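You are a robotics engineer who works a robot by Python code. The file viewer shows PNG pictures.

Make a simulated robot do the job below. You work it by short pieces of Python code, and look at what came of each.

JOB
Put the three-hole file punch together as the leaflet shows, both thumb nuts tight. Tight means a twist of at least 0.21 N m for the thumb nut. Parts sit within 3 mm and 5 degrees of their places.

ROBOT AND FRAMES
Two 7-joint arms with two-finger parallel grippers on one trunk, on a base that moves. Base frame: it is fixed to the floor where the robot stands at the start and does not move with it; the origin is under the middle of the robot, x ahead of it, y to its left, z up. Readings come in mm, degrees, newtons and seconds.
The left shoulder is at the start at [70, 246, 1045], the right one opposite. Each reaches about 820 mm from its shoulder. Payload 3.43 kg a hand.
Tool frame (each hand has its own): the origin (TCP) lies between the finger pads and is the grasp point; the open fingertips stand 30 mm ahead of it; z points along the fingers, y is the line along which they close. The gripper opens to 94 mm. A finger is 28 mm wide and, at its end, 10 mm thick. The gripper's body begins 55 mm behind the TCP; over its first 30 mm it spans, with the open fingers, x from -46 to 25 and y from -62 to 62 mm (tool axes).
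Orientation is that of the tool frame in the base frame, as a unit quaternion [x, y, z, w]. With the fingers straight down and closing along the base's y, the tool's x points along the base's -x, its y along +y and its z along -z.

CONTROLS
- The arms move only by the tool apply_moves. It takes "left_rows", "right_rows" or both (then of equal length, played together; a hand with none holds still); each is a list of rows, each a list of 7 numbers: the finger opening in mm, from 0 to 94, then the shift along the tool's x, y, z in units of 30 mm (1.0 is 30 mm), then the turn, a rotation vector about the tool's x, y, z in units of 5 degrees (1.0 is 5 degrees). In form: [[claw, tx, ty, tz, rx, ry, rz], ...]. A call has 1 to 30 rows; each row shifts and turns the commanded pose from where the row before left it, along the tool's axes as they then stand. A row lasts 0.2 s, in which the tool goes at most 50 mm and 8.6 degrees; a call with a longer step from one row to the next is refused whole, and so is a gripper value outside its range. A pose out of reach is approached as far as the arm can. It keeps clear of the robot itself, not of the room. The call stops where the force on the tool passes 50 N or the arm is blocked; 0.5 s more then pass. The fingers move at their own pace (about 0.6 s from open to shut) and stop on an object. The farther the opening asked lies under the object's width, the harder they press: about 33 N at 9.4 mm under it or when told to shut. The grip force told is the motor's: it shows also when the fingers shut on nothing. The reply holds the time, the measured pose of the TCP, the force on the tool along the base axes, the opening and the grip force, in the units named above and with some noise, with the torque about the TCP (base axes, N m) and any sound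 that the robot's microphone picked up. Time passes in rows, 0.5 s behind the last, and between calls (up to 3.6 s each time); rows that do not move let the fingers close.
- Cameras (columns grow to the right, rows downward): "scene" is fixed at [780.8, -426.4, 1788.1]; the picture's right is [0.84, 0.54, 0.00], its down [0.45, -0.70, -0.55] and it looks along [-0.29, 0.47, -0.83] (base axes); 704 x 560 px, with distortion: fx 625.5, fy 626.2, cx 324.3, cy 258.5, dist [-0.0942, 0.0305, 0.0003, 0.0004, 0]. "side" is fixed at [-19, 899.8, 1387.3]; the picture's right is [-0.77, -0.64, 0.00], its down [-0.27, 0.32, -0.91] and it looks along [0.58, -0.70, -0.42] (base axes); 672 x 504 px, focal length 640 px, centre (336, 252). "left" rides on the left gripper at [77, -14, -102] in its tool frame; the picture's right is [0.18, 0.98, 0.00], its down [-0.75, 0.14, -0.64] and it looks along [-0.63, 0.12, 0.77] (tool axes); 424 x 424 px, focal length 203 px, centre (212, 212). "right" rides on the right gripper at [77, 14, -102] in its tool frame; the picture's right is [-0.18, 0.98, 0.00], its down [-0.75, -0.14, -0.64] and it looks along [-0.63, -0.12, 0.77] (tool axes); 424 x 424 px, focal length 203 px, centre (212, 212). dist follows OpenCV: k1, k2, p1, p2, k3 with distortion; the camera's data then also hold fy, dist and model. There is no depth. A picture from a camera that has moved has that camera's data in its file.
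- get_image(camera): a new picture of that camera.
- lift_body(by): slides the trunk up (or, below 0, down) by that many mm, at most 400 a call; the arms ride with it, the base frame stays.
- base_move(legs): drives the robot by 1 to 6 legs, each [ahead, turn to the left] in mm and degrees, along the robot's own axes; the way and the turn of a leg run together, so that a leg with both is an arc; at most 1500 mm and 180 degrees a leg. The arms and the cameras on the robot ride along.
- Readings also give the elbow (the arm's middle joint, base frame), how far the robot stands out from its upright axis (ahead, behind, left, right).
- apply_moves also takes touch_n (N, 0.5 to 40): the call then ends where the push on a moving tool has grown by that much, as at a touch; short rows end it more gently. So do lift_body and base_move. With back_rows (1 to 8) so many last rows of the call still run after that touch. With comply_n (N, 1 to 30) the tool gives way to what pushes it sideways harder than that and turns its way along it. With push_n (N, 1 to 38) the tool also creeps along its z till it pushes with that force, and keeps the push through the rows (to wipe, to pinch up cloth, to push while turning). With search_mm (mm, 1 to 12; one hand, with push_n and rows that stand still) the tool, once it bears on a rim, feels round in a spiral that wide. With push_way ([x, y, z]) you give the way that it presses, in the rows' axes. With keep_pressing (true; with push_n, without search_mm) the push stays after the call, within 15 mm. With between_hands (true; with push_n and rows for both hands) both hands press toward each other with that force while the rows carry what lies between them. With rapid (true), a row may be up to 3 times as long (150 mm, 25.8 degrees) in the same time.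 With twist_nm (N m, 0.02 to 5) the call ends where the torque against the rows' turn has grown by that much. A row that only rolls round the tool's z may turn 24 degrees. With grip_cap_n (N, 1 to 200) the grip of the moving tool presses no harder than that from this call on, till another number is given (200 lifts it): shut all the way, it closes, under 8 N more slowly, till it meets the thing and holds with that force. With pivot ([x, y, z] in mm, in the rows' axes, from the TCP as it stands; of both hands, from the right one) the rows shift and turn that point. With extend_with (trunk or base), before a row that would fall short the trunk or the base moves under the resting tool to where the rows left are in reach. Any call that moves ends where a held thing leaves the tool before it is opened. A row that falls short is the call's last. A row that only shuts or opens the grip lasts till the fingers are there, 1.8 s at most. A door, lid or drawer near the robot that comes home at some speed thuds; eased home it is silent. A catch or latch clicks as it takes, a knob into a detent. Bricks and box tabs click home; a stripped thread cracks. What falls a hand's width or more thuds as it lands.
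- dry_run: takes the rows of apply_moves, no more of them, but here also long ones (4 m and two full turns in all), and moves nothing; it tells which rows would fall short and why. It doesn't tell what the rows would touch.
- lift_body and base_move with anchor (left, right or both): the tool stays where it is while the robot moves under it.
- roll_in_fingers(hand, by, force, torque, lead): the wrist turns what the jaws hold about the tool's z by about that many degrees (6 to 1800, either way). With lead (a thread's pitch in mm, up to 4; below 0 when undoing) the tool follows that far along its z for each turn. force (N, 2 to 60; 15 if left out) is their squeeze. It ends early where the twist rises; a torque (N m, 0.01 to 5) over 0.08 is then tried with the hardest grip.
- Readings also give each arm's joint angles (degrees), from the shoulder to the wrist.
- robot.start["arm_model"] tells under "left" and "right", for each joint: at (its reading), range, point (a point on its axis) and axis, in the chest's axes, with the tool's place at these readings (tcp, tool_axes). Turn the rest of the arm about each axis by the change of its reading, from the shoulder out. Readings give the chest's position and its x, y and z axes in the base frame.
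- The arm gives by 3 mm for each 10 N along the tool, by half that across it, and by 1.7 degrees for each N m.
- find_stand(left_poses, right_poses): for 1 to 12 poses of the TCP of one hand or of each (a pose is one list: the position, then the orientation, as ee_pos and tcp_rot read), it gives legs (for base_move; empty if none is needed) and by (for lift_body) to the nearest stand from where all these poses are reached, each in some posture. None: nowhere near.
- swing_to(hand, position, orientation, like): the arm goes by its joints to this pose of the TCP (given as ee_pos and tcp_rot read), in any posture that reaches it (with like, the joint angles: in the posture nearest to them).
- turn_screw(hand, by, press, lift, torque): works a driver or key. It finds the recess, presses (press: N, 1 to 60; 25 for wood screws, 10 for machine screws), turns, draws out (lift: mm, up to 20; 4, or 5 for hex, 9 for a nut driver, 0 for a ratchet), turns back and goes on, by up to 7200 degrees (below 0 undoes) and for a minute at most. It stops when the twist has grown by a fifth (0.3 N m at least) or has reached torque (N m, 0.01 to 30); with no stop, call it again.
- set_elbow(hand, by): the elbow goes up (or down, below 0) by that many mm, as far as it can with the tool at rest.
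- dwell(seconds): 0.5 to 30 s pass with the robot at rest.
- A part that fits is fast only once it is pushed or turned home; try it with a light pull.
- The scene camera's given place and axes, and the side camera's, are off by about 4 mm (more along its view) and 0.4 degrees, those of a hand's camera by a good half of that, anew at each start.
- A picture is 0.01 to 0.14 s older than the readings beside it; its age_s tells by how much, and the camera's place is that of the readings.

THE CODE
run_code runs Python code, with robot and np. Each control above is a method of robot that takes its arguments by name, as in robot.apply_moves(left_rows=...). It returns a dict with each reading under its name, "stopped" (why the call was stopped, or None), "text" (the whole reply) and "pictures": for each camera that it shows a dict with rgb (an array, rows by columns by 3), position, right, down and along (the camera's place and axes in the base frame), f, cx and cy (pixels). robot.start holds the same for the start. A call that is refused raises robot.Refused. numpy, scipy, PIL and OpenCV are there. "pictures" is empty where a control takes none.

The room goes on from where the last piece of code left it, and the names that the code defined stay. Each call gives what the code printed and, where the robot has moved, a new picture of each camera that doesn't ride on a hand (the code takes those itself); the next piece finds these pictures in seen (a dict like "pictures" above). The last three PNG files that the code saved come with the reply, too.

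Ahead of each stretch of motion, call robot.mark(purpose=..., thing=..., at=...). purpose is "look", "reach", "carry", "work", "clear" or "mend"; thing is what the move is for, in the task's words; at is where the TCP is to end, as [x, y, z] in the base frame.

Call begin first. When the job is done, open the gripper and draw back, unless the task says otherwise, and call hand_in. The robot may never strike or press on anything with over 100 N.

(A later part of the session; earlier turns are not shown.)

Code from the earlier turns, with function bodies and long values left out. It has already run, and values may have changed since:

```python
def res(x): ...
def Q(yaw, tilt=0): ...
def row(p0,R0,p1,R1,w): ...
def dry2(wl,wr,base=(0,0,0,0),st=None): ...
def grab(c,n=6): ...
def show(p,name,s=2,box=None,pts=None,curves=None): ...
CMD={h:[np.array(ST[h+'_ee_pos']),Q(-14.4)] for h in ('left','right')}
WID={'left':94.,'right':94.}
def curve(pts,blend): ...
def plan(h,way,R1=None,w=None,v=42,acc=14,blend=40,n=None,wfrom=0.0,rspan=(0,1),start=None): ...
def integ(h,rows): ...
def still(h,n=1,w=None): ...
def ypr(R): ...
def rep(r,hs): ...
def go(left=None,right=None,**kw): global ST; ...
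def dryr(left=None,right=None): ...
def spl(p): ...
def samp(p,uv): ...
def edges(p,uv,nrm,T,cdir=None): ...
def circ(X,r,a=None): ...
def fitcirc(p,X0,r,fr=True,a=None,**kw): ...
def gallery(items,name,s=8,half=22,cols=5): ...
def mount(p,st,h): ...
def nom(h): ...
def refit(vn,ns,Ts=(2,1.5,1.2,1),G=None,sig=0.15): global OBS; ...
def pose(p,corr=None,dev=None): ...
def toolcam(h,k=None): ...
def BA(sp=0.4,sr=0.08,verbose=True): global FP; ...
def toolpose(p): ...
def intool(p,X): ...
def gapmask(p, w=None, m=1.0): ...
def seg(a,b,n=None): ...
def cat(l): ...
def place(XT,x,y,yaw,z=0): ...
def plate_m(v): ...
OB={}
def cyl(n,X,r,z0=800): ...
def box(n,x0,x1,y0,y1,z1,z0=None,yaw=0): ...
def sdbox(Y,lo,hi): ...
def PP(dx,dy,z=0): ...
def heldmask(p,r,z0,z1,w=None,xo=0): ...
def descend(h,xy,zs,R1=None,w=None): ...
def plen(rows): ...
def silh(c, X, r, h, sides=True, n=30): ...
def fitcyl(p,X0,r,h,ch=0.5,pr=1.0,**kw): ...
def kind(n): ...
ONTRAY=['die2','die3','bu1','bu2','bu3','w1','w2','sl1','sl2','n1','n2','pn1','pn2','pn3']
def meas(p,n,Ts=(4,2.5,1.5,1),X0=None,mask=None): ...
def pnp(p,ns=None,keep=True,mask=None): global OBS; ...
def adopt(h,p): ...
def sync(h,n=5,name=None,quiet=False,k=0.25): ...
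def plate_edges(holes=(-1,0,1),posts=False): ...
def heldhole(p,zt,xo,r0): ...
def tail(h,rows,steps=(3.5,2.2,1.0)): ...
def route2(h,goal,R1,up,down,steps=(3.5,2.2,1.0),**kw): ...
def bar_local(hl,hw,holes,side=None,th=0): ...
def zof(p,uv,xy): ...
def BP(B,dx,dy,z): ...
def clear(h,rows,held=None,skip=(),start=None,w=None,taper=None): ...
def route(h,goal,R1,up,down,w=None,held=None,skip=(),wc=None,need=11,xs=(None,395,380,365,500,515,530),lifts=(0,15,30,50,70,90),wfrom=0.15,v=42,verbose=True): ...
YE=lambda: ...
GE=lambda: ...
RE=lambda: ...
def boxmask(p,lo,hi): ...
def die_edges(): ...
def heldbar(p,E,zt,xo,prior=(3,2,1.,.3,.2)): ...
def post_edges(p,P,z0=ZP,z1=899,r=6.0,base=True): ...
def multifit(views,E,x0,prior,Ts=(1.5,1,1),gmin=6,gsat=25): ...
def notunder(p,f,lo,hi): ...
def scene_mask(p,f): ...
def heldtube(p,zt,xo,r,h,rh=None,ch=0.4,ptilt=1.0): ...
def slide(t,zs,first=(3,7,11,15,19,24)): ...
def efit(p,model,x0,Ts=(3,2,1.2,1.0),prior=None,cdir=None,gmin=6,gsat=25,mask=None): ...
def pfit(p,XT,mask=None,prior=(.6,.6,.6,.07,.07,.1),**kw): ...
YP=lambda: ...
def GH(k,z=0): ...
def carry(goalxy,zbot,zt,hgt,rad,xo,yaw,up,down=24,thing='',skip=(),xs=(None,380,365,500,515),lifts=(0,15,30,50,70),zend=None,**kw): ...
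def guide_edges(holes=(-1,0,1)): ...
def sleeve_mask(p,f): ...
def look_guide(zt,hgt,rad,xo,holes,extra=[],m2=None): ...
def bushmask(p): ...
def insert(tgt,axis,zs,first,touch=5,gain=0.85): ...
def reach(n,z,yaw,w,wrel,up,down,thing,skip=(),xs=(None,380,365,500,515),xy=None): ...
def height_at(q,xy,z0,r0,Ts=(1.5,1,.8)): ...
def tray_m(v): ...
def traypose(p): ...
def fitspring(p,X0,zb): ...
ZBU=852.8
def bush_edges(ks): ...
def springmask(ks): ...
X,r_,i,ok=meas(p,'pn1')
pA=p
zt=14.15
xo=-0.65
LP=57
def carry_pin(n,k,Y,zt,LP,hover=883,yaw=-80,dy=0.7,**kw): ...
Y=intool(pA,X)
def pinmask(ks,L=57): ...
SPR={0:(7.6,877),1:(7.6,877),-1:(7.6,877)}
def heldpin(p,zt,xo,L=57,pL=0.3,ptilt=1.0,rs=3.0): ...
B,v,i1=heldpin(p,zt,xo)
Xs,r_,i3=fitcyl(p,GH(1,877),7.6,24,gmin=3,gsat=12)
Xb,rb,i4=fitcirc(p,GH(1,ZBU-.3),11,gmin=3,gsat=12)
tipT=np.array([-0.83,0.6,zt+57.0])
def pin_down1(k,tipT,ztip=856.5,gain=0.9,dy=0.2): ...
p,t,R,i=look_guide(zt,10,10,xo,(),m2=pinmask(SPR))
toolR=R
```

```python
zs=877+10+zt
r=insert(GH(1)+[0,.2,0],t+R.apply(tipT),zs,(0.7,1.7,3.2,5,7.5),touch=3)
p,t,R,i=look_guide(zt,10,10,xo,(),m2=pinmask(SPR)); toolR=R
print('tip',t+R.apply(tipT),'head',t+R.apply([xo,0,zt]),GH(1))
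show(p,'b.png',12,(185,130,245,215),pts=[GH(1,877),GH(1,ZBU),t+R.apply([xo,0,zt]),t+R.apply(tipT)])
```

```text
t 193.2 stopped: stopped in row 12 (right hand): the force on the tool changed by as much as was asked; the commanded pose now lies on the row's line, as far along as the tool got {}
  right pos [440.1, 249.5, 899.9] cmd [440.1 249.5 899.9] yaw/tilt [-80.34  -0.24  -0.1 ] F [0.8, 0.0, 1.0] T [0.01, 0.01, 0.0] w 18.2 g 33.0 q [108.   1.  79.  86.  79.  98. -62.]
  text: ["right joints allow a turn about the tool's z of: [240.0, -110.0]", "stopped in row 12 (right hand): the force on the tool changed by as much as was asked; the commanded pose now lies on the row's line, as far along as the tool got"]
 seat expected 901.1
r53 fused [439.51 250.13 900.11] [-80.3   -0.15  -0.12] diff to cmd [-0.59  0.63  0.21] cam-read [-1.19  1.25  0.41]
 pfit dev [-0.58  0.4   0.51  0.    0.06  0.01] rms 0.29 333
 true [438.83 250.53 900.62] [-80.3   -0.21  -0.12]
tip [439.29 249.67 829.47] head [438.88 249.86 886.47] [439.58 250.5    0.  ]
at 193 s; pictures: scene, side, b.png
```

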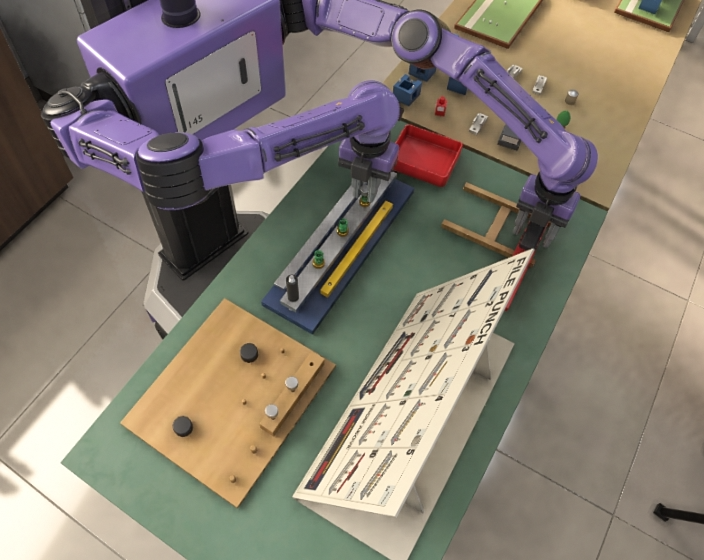

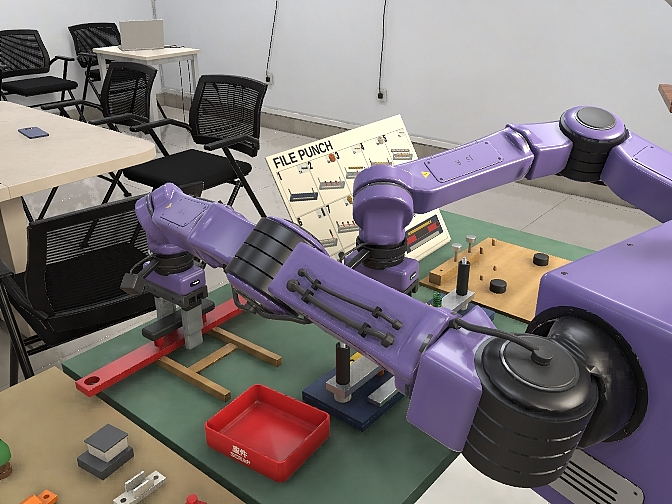

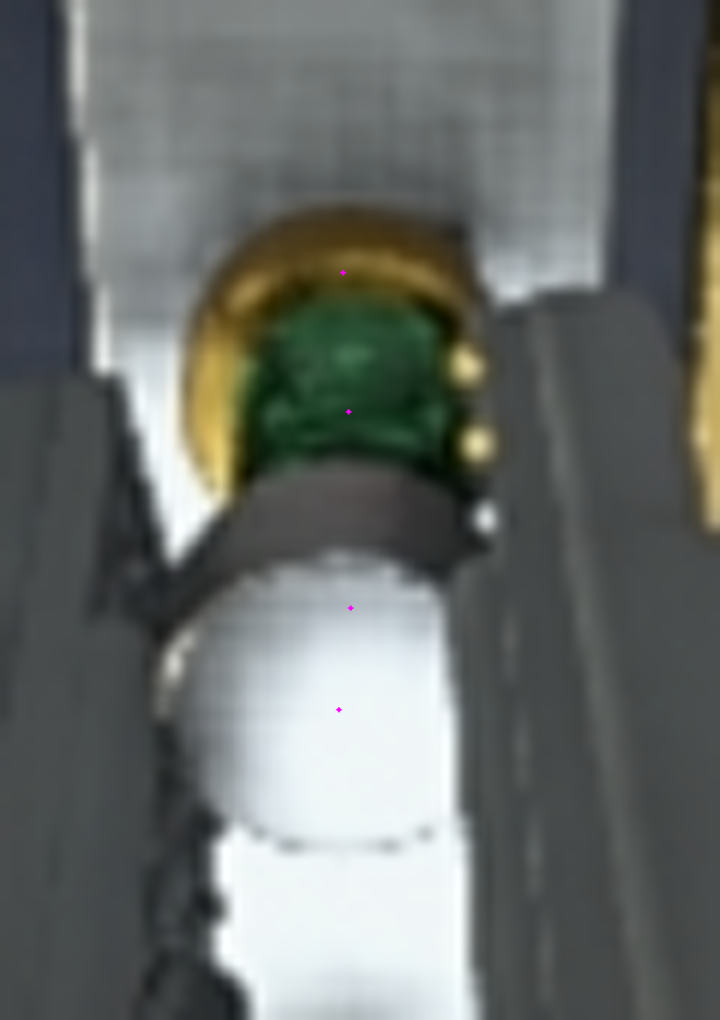

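```python
cyl('pin_3',GH(1,887),10,876)
p=reach('pn2',876,-80,38,34,48,32,'punch pin',skip=('pin_3','sp_3'))
X,r_,i,ok=meas(p,'pn2'); Y=intool(p,X); print(X,r_,ok,Y)
show(p,'b.png',10,(185,145,245,255),pts=[X,[X[0],X[1],828]])
```

```text
route 448 14 rows {'finger': (12.4, 's_1', 8), 'body': (62.6, 'post1', 9), 'cam': (76.3, 'post2', 0)} [[439.0, 251.0, 949.0], [530.0, -135.0, 908.0], [530.0, -135.0, 883.0]]
{'finger': (12.4, 's_1', 9), 'body': (62.6, 'post1', 10), 'cam': (66.0, 'post2', 0)}
t 197.7 stopped: None {}
  right pos [529.7, -134.2, 874.6] cmd [ 529.64 -134.71  876.  ] yaw/tilt [-79.86   0.04   0.41] F [0.2, -0.3, -0.1] T [0.01, -0.01, 0.0] w 38.2 g 0.0 q [ 108.   37.   64.   73.   79.   96. -112.]
  text: ["right joints allow a turn about the tool's z of: [290.0, -60.0]"]
r54 fused [ 530.01 -134.12  874.37] [-79.83   0.04   0.42] diff to cmd [ 0.37  0.59 -1.63] cam-read [ 0.62  0.16 -0.46]
 pnp dev [ 0.01 -0.14 -0.1   0.   -0.04 -0.04] [('n1', np.float64(15.0), [-0.1, -0.1]), ('pn2', np.float64(9.7), [0.0, 0.1])]
 true [ 530.04 -134.25  874.26] [-79.86   0.08   0.43]
[ 529.69 -134.6   862.53] 9.722618043291243 True [-0.37 -0.44 11.73]
at 198 s; pictures: scene, side, a.png, b.png
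```

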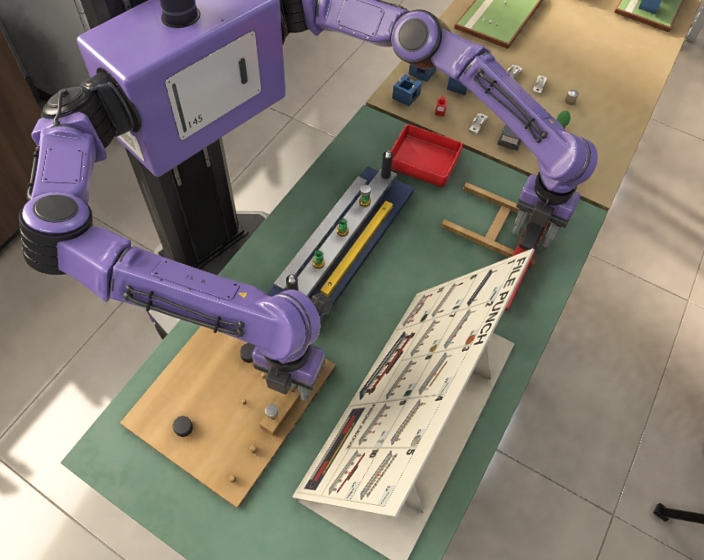

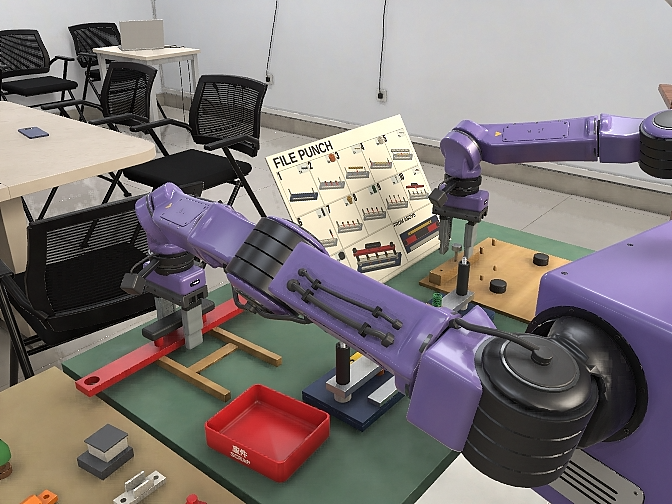

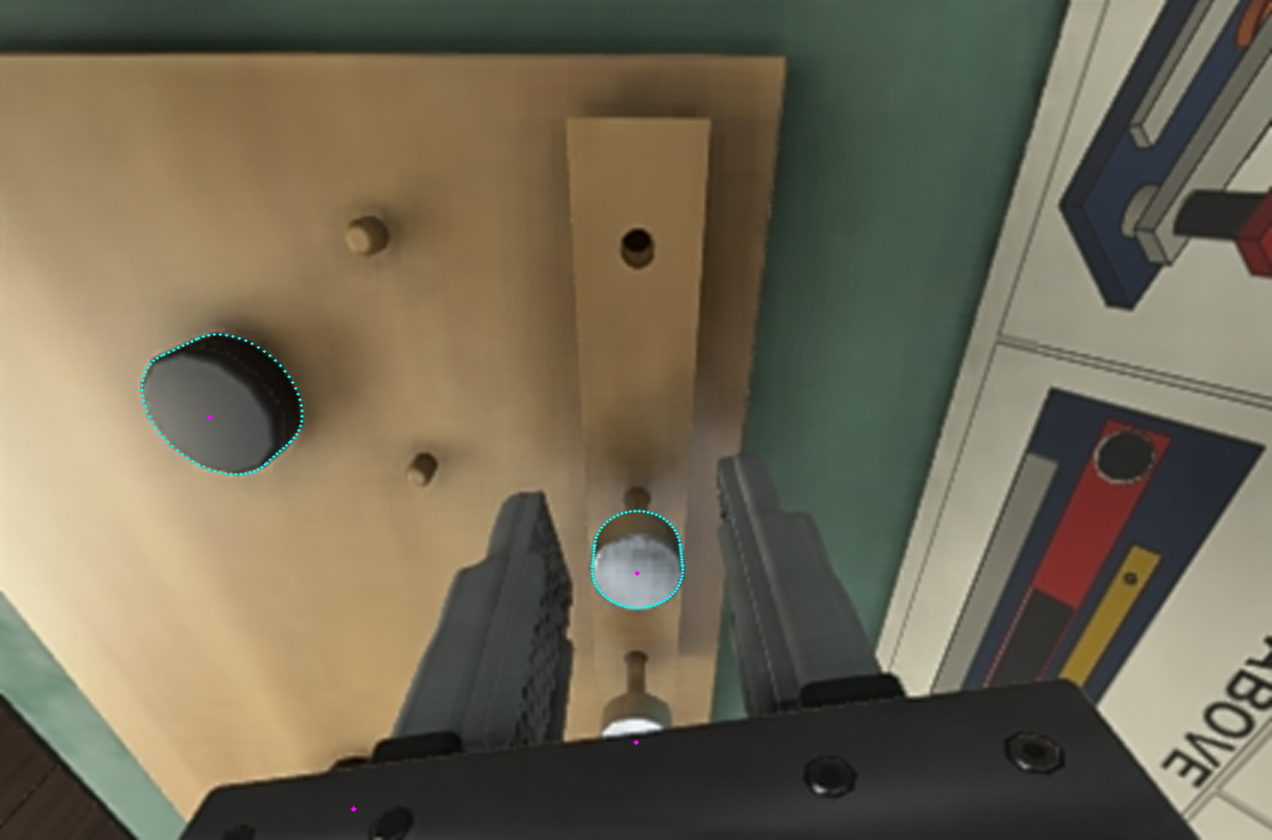

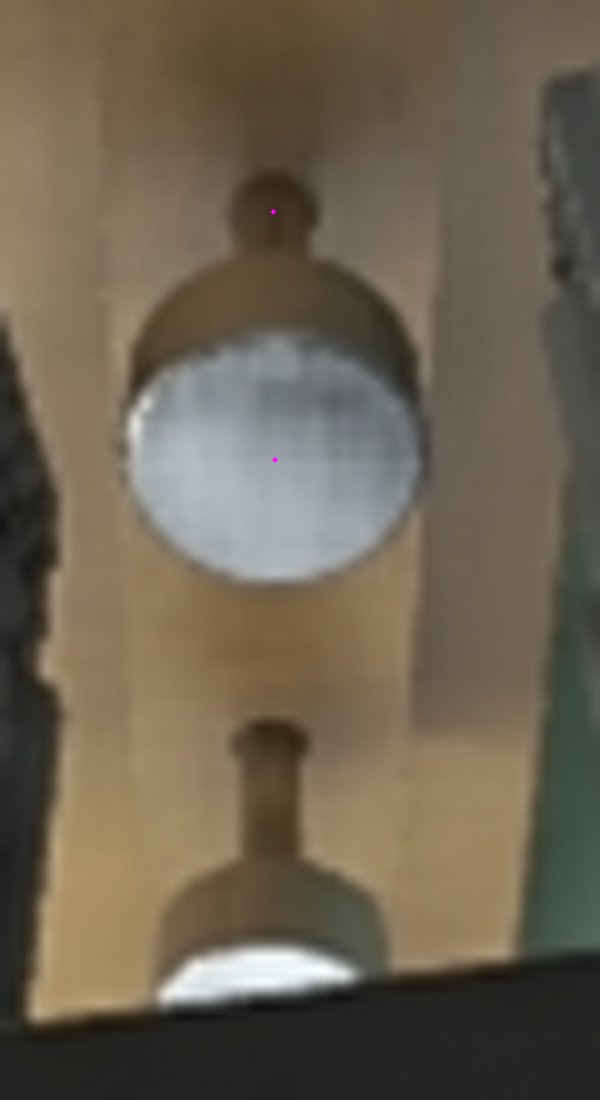

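```python
zt=Y[2]; xo=Y[0]
r=carry_pin('pn2',0,Y,zt,57,hover=882)
SPR[1]=(10,887)
p,t,R,i=look_guide(zt,10,10,xo,(),m2=pinmask(SPR)); toolR=R
B,v,i1=heldpin(p,zt,xo)
show(p,'a.png',3,(0,0,424,300),curves=[i['X']])
show(p,'b.png',12,(185,120,245,205),curves=[i1['X']],pts=[GH(0,877),GH(0,ZBU)]); print(GH(0))
```

```text
{'finger': (27.0, 'post1', 7), 'body': (66.7, 'pn3', 0), 'cam': (130.9, 's_1', 3), 'held': (21.0, 'sp_1', 9)}
t 201.6 stopped: None {}
  right pos [439.5, 167.6, 950.2] cmd [439.64 167.81 950.73] yaw/tilt [-79.86   0.15   0.18] F [-0.1, -0.5, 0.3] T [0.02, 0.02, 0.0] w 18.2 g 32.8 q [115.  15.  79.  94.  82. 102. -71.]
  text: ["right joints allow a turn about the tool's z of: [250.0, -100.0]"]
r55 fused [439.85 168.   951.13] [-79.9    0.2    0.15] diff to cmd [0.22 0.19 0.4 ] cam-read [0.71 0.8  1.86]
 pfit dev [ 0.11 -0.    0.06 -0.    0.02  0.08] rms 0.24 393
 true [440.02 168.   951.19] [-79.82   0.17   0.15]
 held pin [-0.63 -0.07  2.33 -0.65  9.67  2.75 57.25] 0.33 142 tip tool [ 1.49 -0.67 68.98] tip [439.31 169.52 882.21]
[439.7  167.45   0.  ]
at 202 s; pictures: scene, side, a.png, b.png
```

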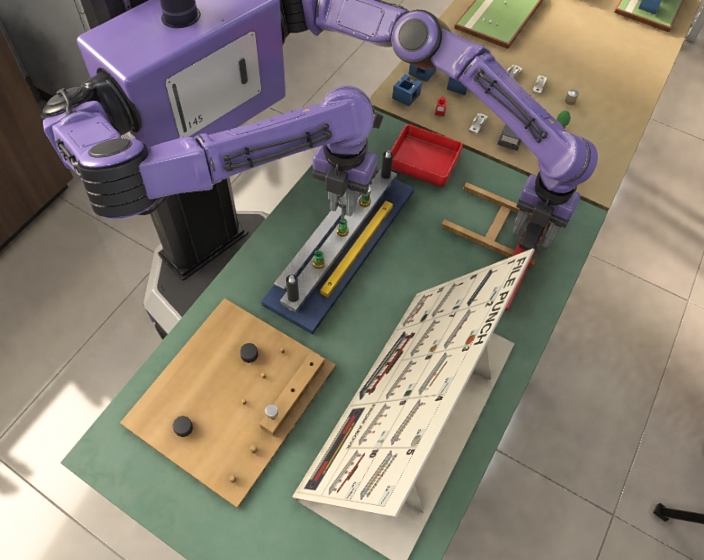

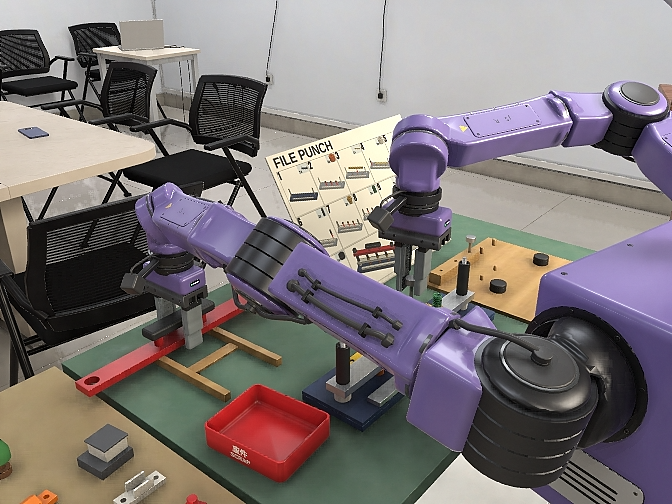

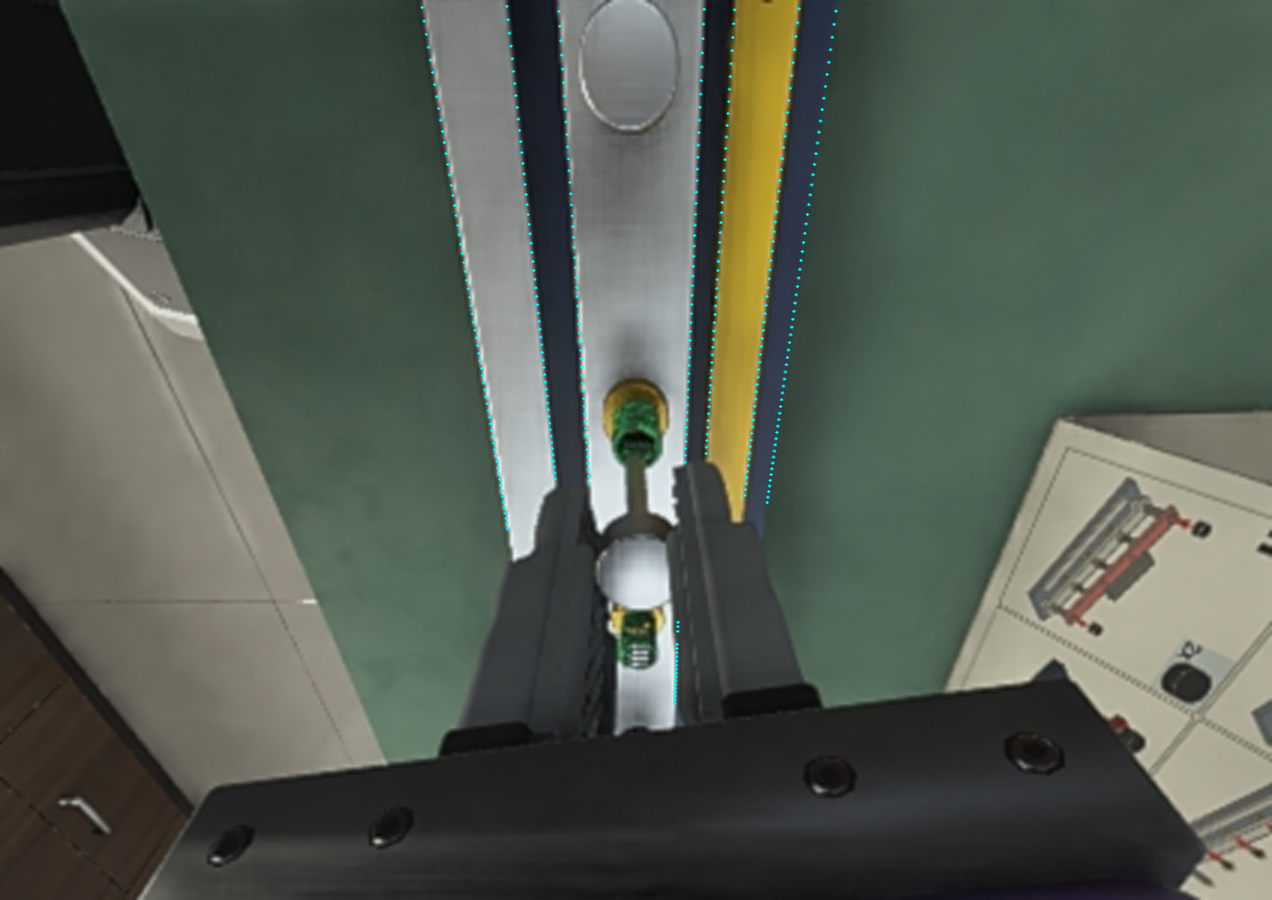

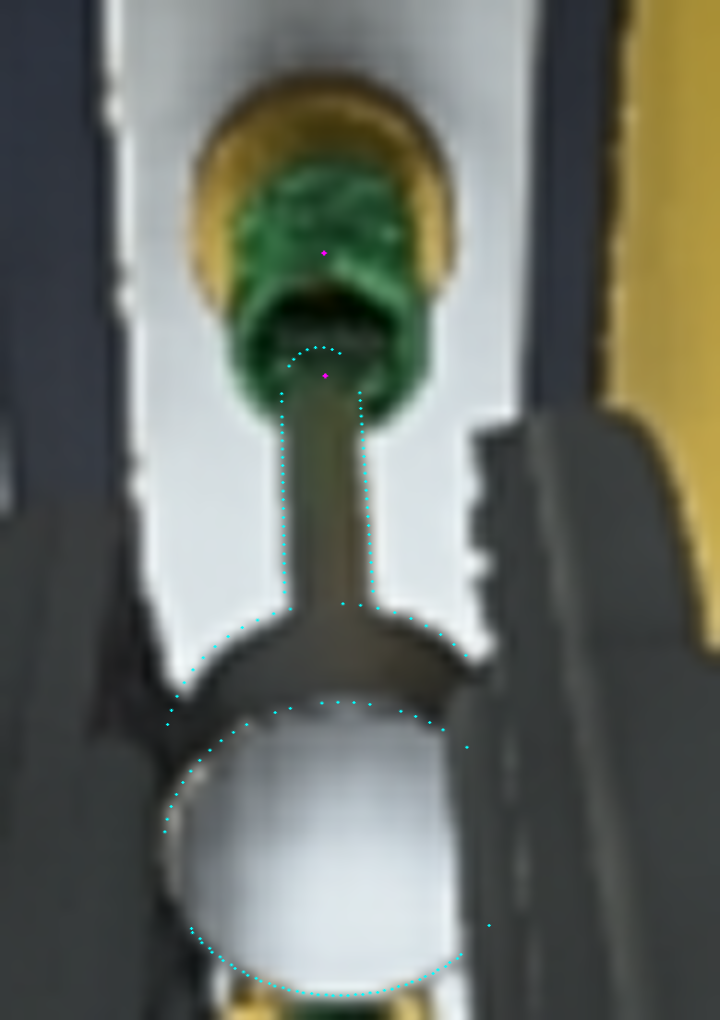

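```python
q=grab('right',14); 
for k_ in p:
    if k_ not in ('rgb',) and k_ in ('dev',): q[k_]=p[k_]
p2=dict(p); p2['rgb']=q['rgb']
def enh(p,name,s,box,lo,hi,**kw):
    pp={k:v for k,v in p.items()}; pp['rgb']=np.clip((np.asarray(p['rgb'],float)-lo)/(hi-lo)*255,0,255).astype(np.uint8); show(pp,name,s,box,**kw)
c=pose(p)[1]
def tipcurve(p,tx,ty,L=57):
    t,R=toolpose(p); return circ(t+R.apply([tx,ty,zt+L-.2]),2.6)[0]
enh(p2,'a.png',24,(198,138,226,166),10,120)
enh(p2,'b.png',24,(198,138,226,166),10,120,curves=[tipcurve(p,-.6,-.6)])
```

```text
at 202 s; pictures: a.png, b.png
```

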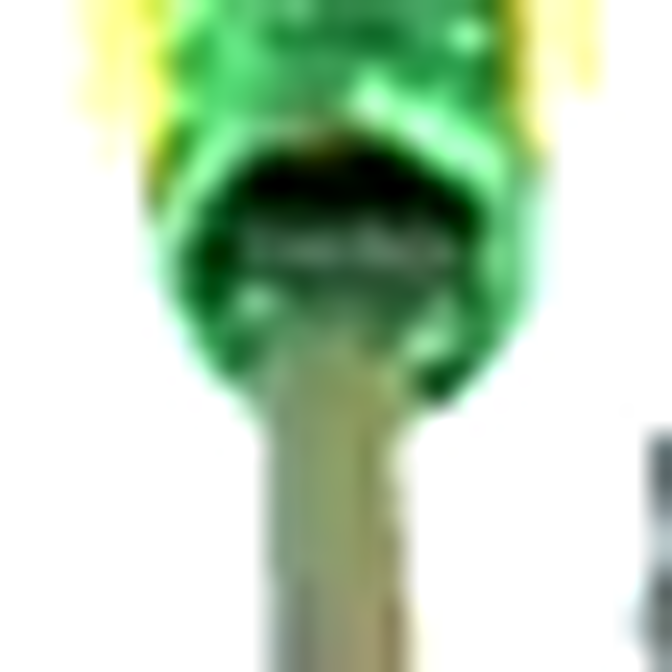

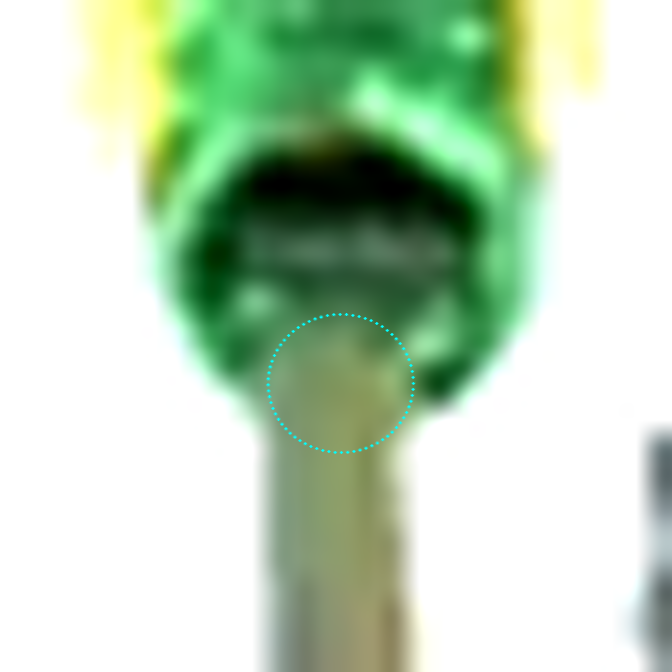

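```python
B,v,i1=heldpin(p,zt,xo,ptilt=.05,pL=.05)
tipT=np.array([-0.6,v[1]+np.radians(v[3])*52,zt+57.0]); print(tipT)
r=pin_down1(0,tipT,gain=.8)
p,t,R,i=look_guide(zt,10,10,xo,(),m2=pinmask(SPR)); toolR=R
print('tip',t+R.apply(tipT),'head',t+R.apply([xo,0,zt]),GH(0))
Xp,rp,i5=fitcyl(p,GH(1,886.5),9.8,10,gmin=3,gsat=12); print('far pin head',Xp,rp,i5['rms'],i5['n'])
show(p,'b.png',12,(185,130,245,215),pts=[GH(0,877),GH(0,ZBU),t+R.apply([xo,0,zt]),t+R.apply(tipT)])
```

```text
held pin [-0.78  0.16 -0.01 -1.47  9.86  2.8  57.  ] 0.29 141 tip tool [-0.79 -1.18 68.73] tip [439.21 167.19 882.46]
[-0.6  -1.18 68.73]
 corr [0.42 0.22] tip [439.17 167.37 882.46]
t 203.6 stopped: None {}
  right pos [440.5, 168.1, 925.0] cmd [440.44 168.22 925.23] yaw/tilt [-79.77   0.15   0.18] F [-0.4, 0.6, 0.0] T [0.03, 0.0, -0.03] w 18.2 g 33.6 q [112.  16.  78.  95.  80.  99. -69.]
  text: ["right joints allow a turn about the tool's z of: [280.0, -100.0]"]
r56 fused [439.95 167.88 926.09] [-79.8    0.16   0.14] diff to cmd [-0.49 -0.34  0.86] cam-read [-1.09 -0.44  2.19]
 pfit dev [ 0.56 -0.   -0.76  0.01  0.    0.02] rms 0.26 347
 true [440.54 167.89 925.33] [-79.78   0.16   0.14]
tip [439.67 167.26 856.6 ] head [440.64 167.56 913.6 ] [439.7  167.45   0.  ]
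far pin head [439.01 250.4  886.5 ] 9.825128149529334 0.31279263862328893 49
at 204 s; pictures: scene, side, b.png
```

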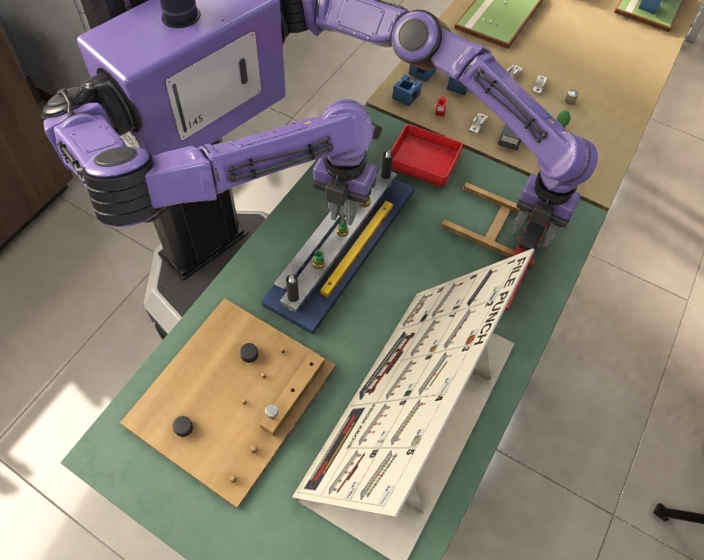

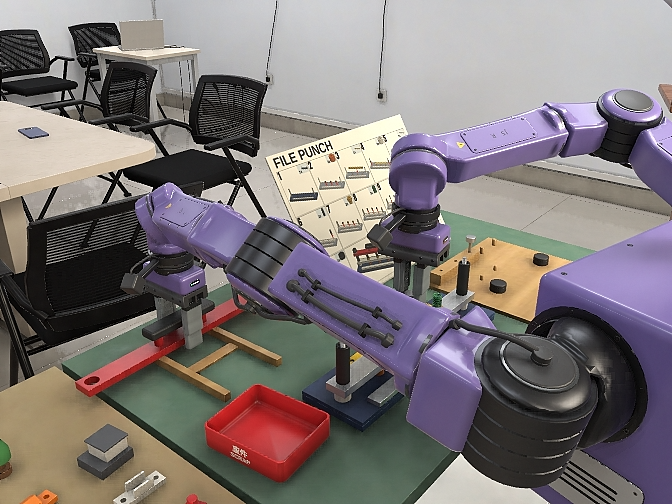

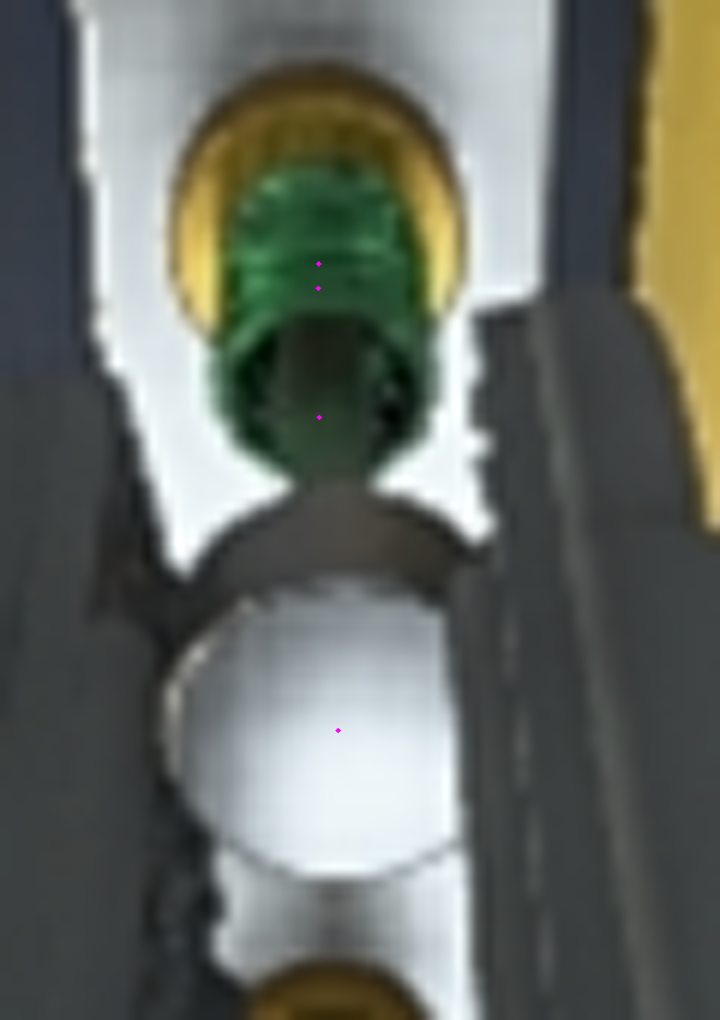

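```python
zs=876.5+10+zt
r=insert(GH(0)+[-.2,.2,0],t+R.apply(tipT),zs,(0.7,1.7,3.2,5,7.5),touch=3)
p,t,R,i=look_guide(zt,10,10,xo,(),m2=pinmask(SPR)); toolR=R
print('tip',t+R.apply(tipT),'head',t+R.apply([xo,0,zt]),GH(0))
show(p,'b.png',12,(185,130,245,215),pts=[GH(0,877),GH(0,ZBU),t+R.apply([xo,0,zt]),t+R.apply(tipT)])
```

```text
t 206.6 stopped: stopped in row 13 (right hand): the force on the tool changed by as much as was asked; the commanded pose now lies on the row's line, as far along as the tool got {}
  right pos [441.0, 168.4, 898.2] cmd [441.  168.4 898.2] yaw/tilt [-79.77   0.23   0.1 ] F [0.3, -0.2, 0.9] T [0.01, -0.06, -0.02] w 18.2 g 33.4 q [110.  15.  76.  96.  79.  96. -67.]
  text: ["right joints allow a turn about the tool's z of: [280.0, -100.0]", "stopped in row 13 (right hand): the force on the tool changed by as much as was asked; the commanded pose now lies on the row's line, as far along as the tool got"]
 seat expected 898.2
r57 fused [441.39 167.96 898.72] [-79.84   0.2    0.12] diff to cmd [ 0.39 -0.44  0.52] cam-read [ 0.78 -0.87  1.04]
 pfit dev [-0.34 -0.   -0.19  0.01  0.05  0.03] rms 0.26 311
 true [441.   167.97 898.52] [-79.81   0.15   0.12]
tip [440.12 167.32 829.79] head [441.1  167.64 886.79] [439.7  167.45   0.  ]
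at 207 s; pictures: scene, side, b.png
```

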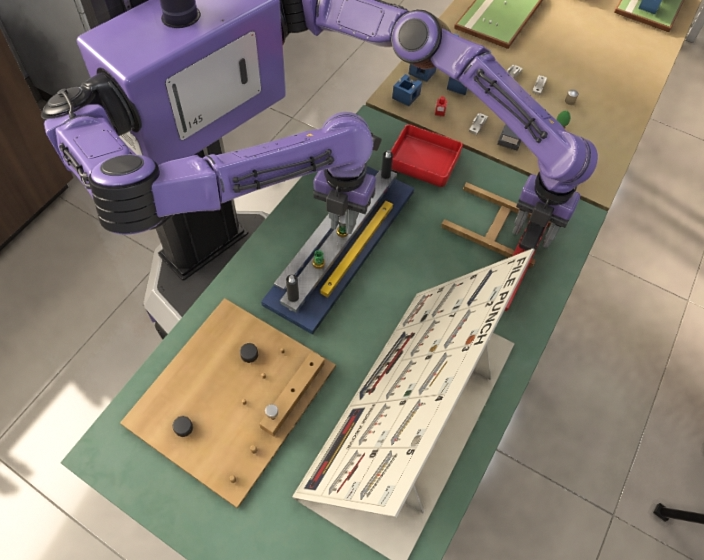

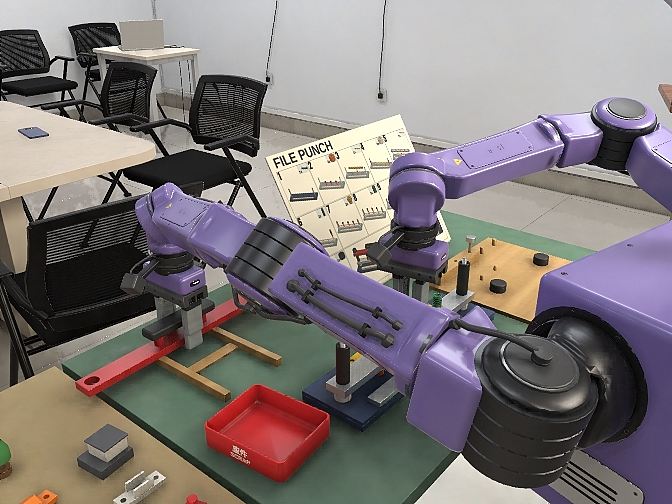

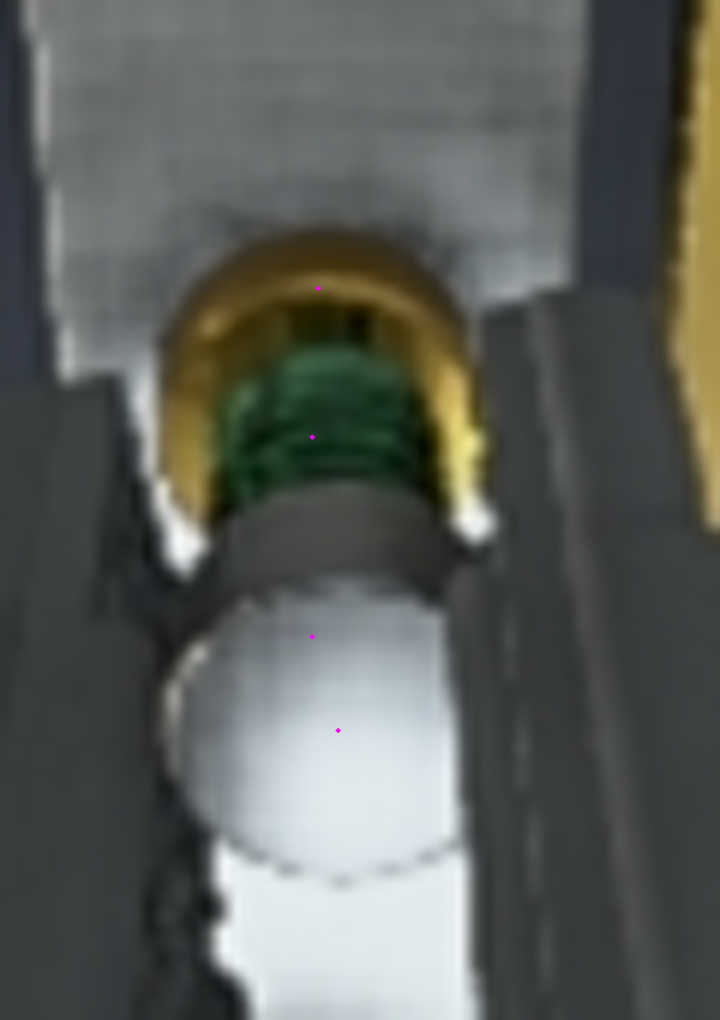

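```python
cyl('pin_2',GH(0,887),10,876)
p=reach('pn3',876,-80,38,34,50,32,'punch pin',skip=('pin_2','sp_2'))
X,r_,i,ok=meas(p,'pn3'); Y=intool(p,X); print(X,r_,ok,Y)
show(p,'b.png',10,(185,145,245,255),pts=[X,[X[0],X[1],828]])
```

```text
route 427 13 rows {'finger': (17.7, 'post1', 5), 'body': (83.2, 'post1', 7), 'cam': (100.1, 'pin_3', 0)} [[441.0, 168.0, 949.0], [500.0, 2.0, 949.0], [529.0, -190.0, 908.0], [529.0, -190.0, 883.0]]
{'finger': (15.4, 'b_2', 0), 'body': (79.3, 'leaflet', 16), 'cam': (89.6, 'pin_3', 0)}
t 210.6 stopped: None {}
  right pos [527.9, -190.6, 876.3] cmd [ 528.87 -189.78  876.  ] yaw/tilt [-79.77   0.07   0.09] F [0.0, -0.2, -0.2] T [-0.03, 0.03, 0.03] w 38.3 g 0.0 q [ 109.   39.   62.   68.   80.   97. -121.]
  text: ["right joints allow a turn about the tool's z of: [300.0, -50.0]"]
r58 fused [ 528.03 -190.67  876.89] [-79.72   0.13   0.09] diff to cmd [-0.84 -0.89  0.89] cam-read [ 0.26 -0.14  1.19]
 pnp dev [-0.82  0.27 -0.5   0.12 -0.05 -0.11] [('n1', np.float64(15.0), [-0.0, -0.0]), ('n2', np.float64(14.8), [-0.1, -0.2]), ('pn3', np.float64(9.8), [0.1, 0.2])]
 true [ 527.15 -190.18  876.23] [-79.83   0.18   0.22]
[ 528.98 -189.58  862.51] 9.787779227010212 True [ 0.21  1.85 13.73]
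at 211 s; pictures: scene, side, a.png, b.png
```

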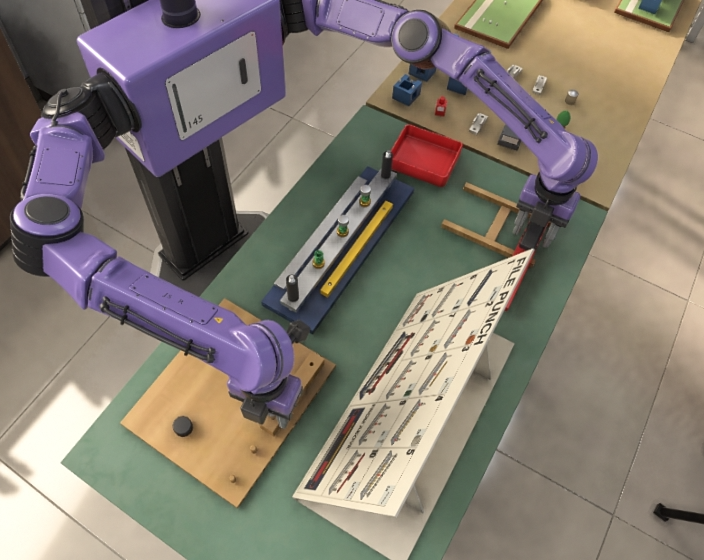

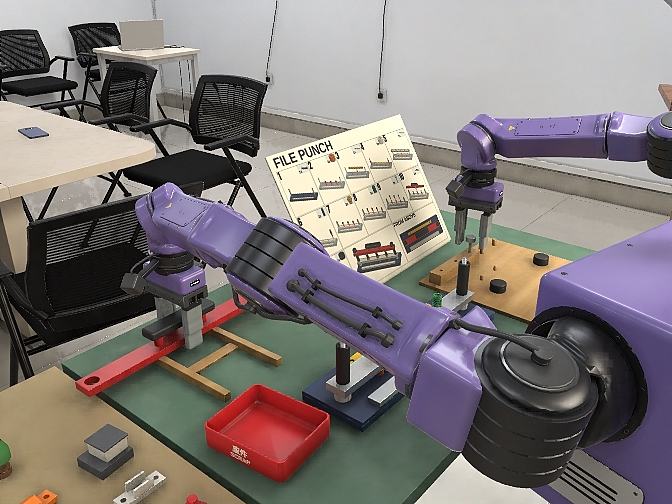

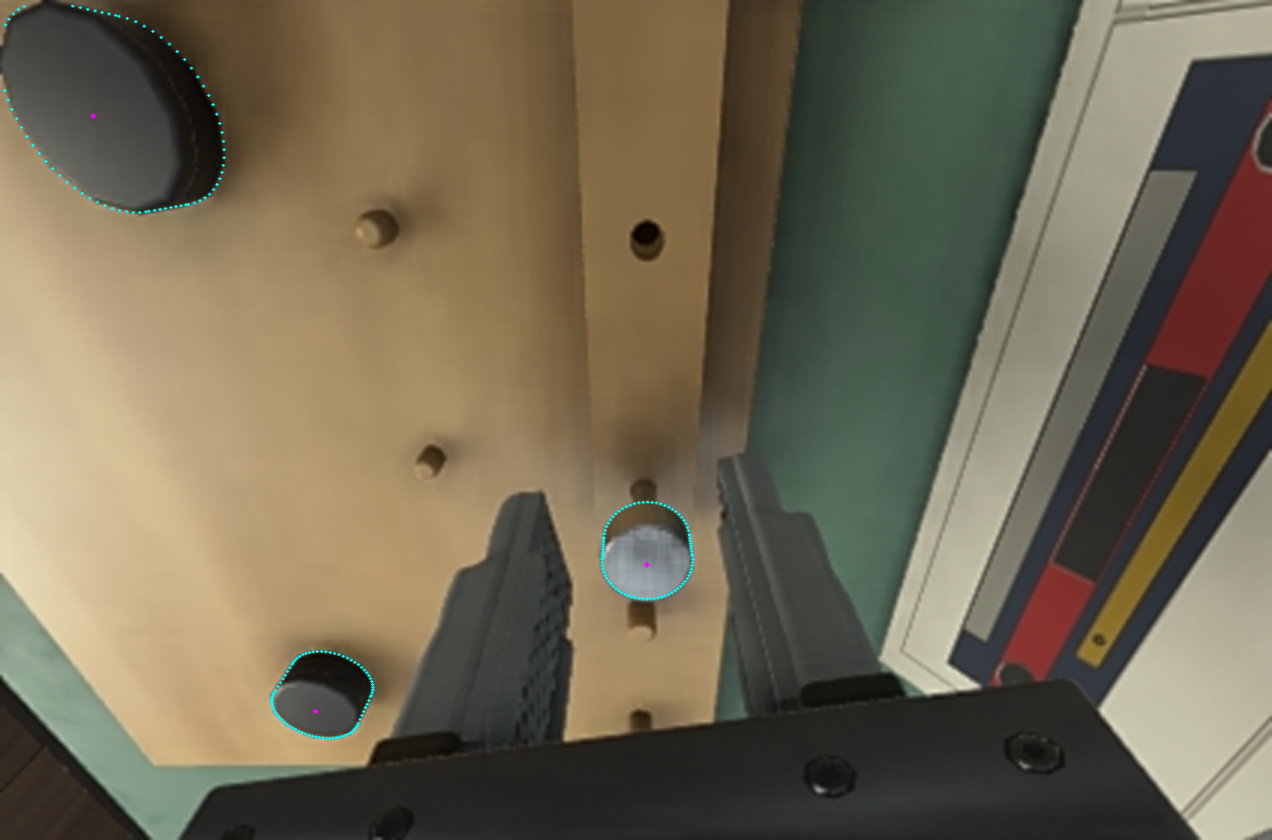

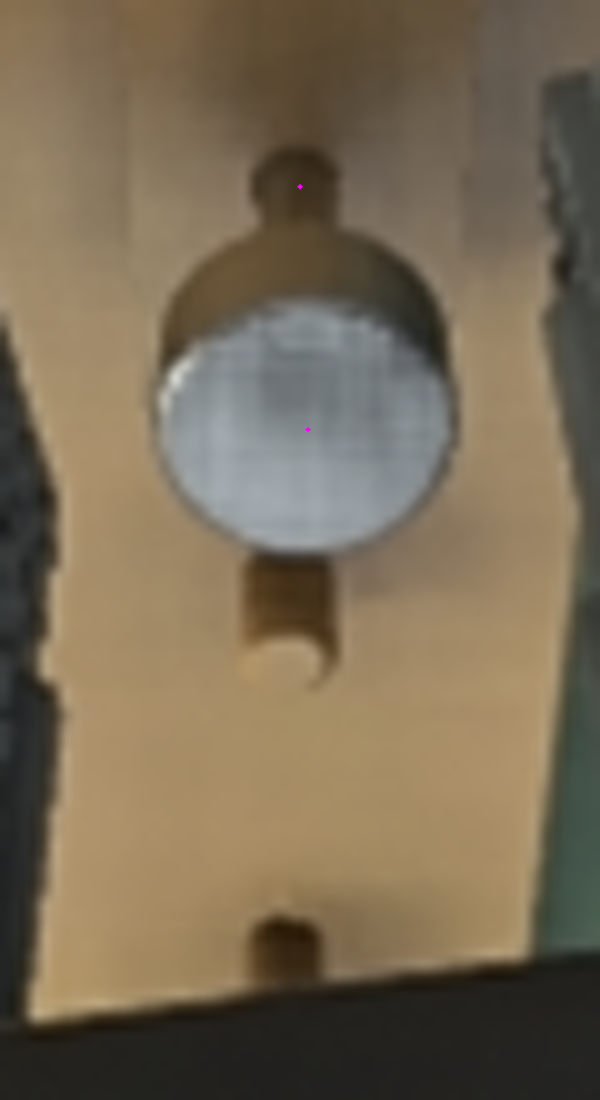

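```python
zt=Y[2]; xo=Y[0]; OB.pop('pn3'); ONTRAY.remove('pn3')
t0,R0=CMD['right']; sh=R0.apply([0,Y[1]*.85,0])
cl=[row(t0,R0,t0+sh,R0,29),[29,0,0,0,0,0,0],[0,0,0,0,0,0,0]]
st=integ('right',cl); WID['right']=0
goal=np.r_[GH(-1)[:2],882+zt+57]-Q(-80).apply([xo,0,0])
rows=plan('right',[st[0]+[0,0,82],[482,10,goal[2]+14],goal+[0,0,15],goal+[0,0,6.7]],Q(-80),blend=[44,80,5.4],rspan=(.15,.9),start=st)
rows=tail('right',cl+rows)
c=clear('right',rows,held=([xo-4,-4,zt],[xo+4,4,zt+57]),skip=('rack','sp_1'),w=20); print(c); assert min(v[0] for v in c.values())>12
d=dryr(right=rows+[[0,0,0,1.9,0,0,0]]); assert 'every' in d,d
robot.mark(purpose='carry',thing='punch pin',at=[round(goal[0]),round(goal[1]),round(887+zt)])
r=go(right=rows)
SPR[0]=(10,887)
p,t,R,i=look_guide(zt,10,10,xo,(),m2=pinmask(SPR)); toolR=R
B,v,i1=heldpin(p,zt,xo,ptilt=.05,pL=.05); B2,v2,i2=heldpin(p,zt,xo)
show(p,'a.png',3,(0,0,424,300),curves=[i['X']])
show(p,'b.png',12,(185,120,245,205),curves=[i1['X']],pts=[GH(-1,877),GH(-1,ZBU)]); print(GH(-1))
enh(p,'c.png',24,(198,136,226,164),10,120,curves=[tipcurve(p,v[0],v[1]+np.radians(v[3])*52)])
```

```text
{'finger': (25.8, 'post1', 11), 'body': (79.6, 'leaflet', 2), 'cam': (138.0, 'post1', 9), 'held': (22.8, 's_1', 11)}
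t 215.0 stopped: None {}
  right pos [441.6, 84.0, 952.3] cmd [439.85  84.19 952.73] yaw/tilt [-80.34   0.15   0.18] F [-0.2, -0.7, -0.2] T [0.01, -0.01, 0.01] w 18.1 g 33.0 q [117.  28.  75. 100.  82. 102. -78.]
  text: ["right joints allow a turn about the tool's z of: [290.0, -90.0]"]
r59 fused [441.38  84.26 952.62] [-80.3    0.23   0.15] diff to cmd [ 1.53  0.07 -0.1 ] cam-read [-0.44  0.52  0.65]
 pfit dev [-0.1   0.28  0.01  0.02  0.02  0.01] rms 0.28 451
 true [441.26  84.57 952.61] [-80.29   0.2    0.17]
 held pin [-0.32 -0.07  0.04  0.87  9.88  2.79 57.02] 0.31 143 tip tool [-0.29  0.72 70.75] tip [442.27  84.62 881.86]
 held pin [-0.34 -0.06  0.45  0.92  9.87  2.76 57.09] 0.31 143 tip tool [ 0.07  0.78 70.82] tip [442.27  84.99 881.79]
[439.82  84.4    0.  ]
at 215 s; pictures: scene, side, a.png, b.png, c.png
```

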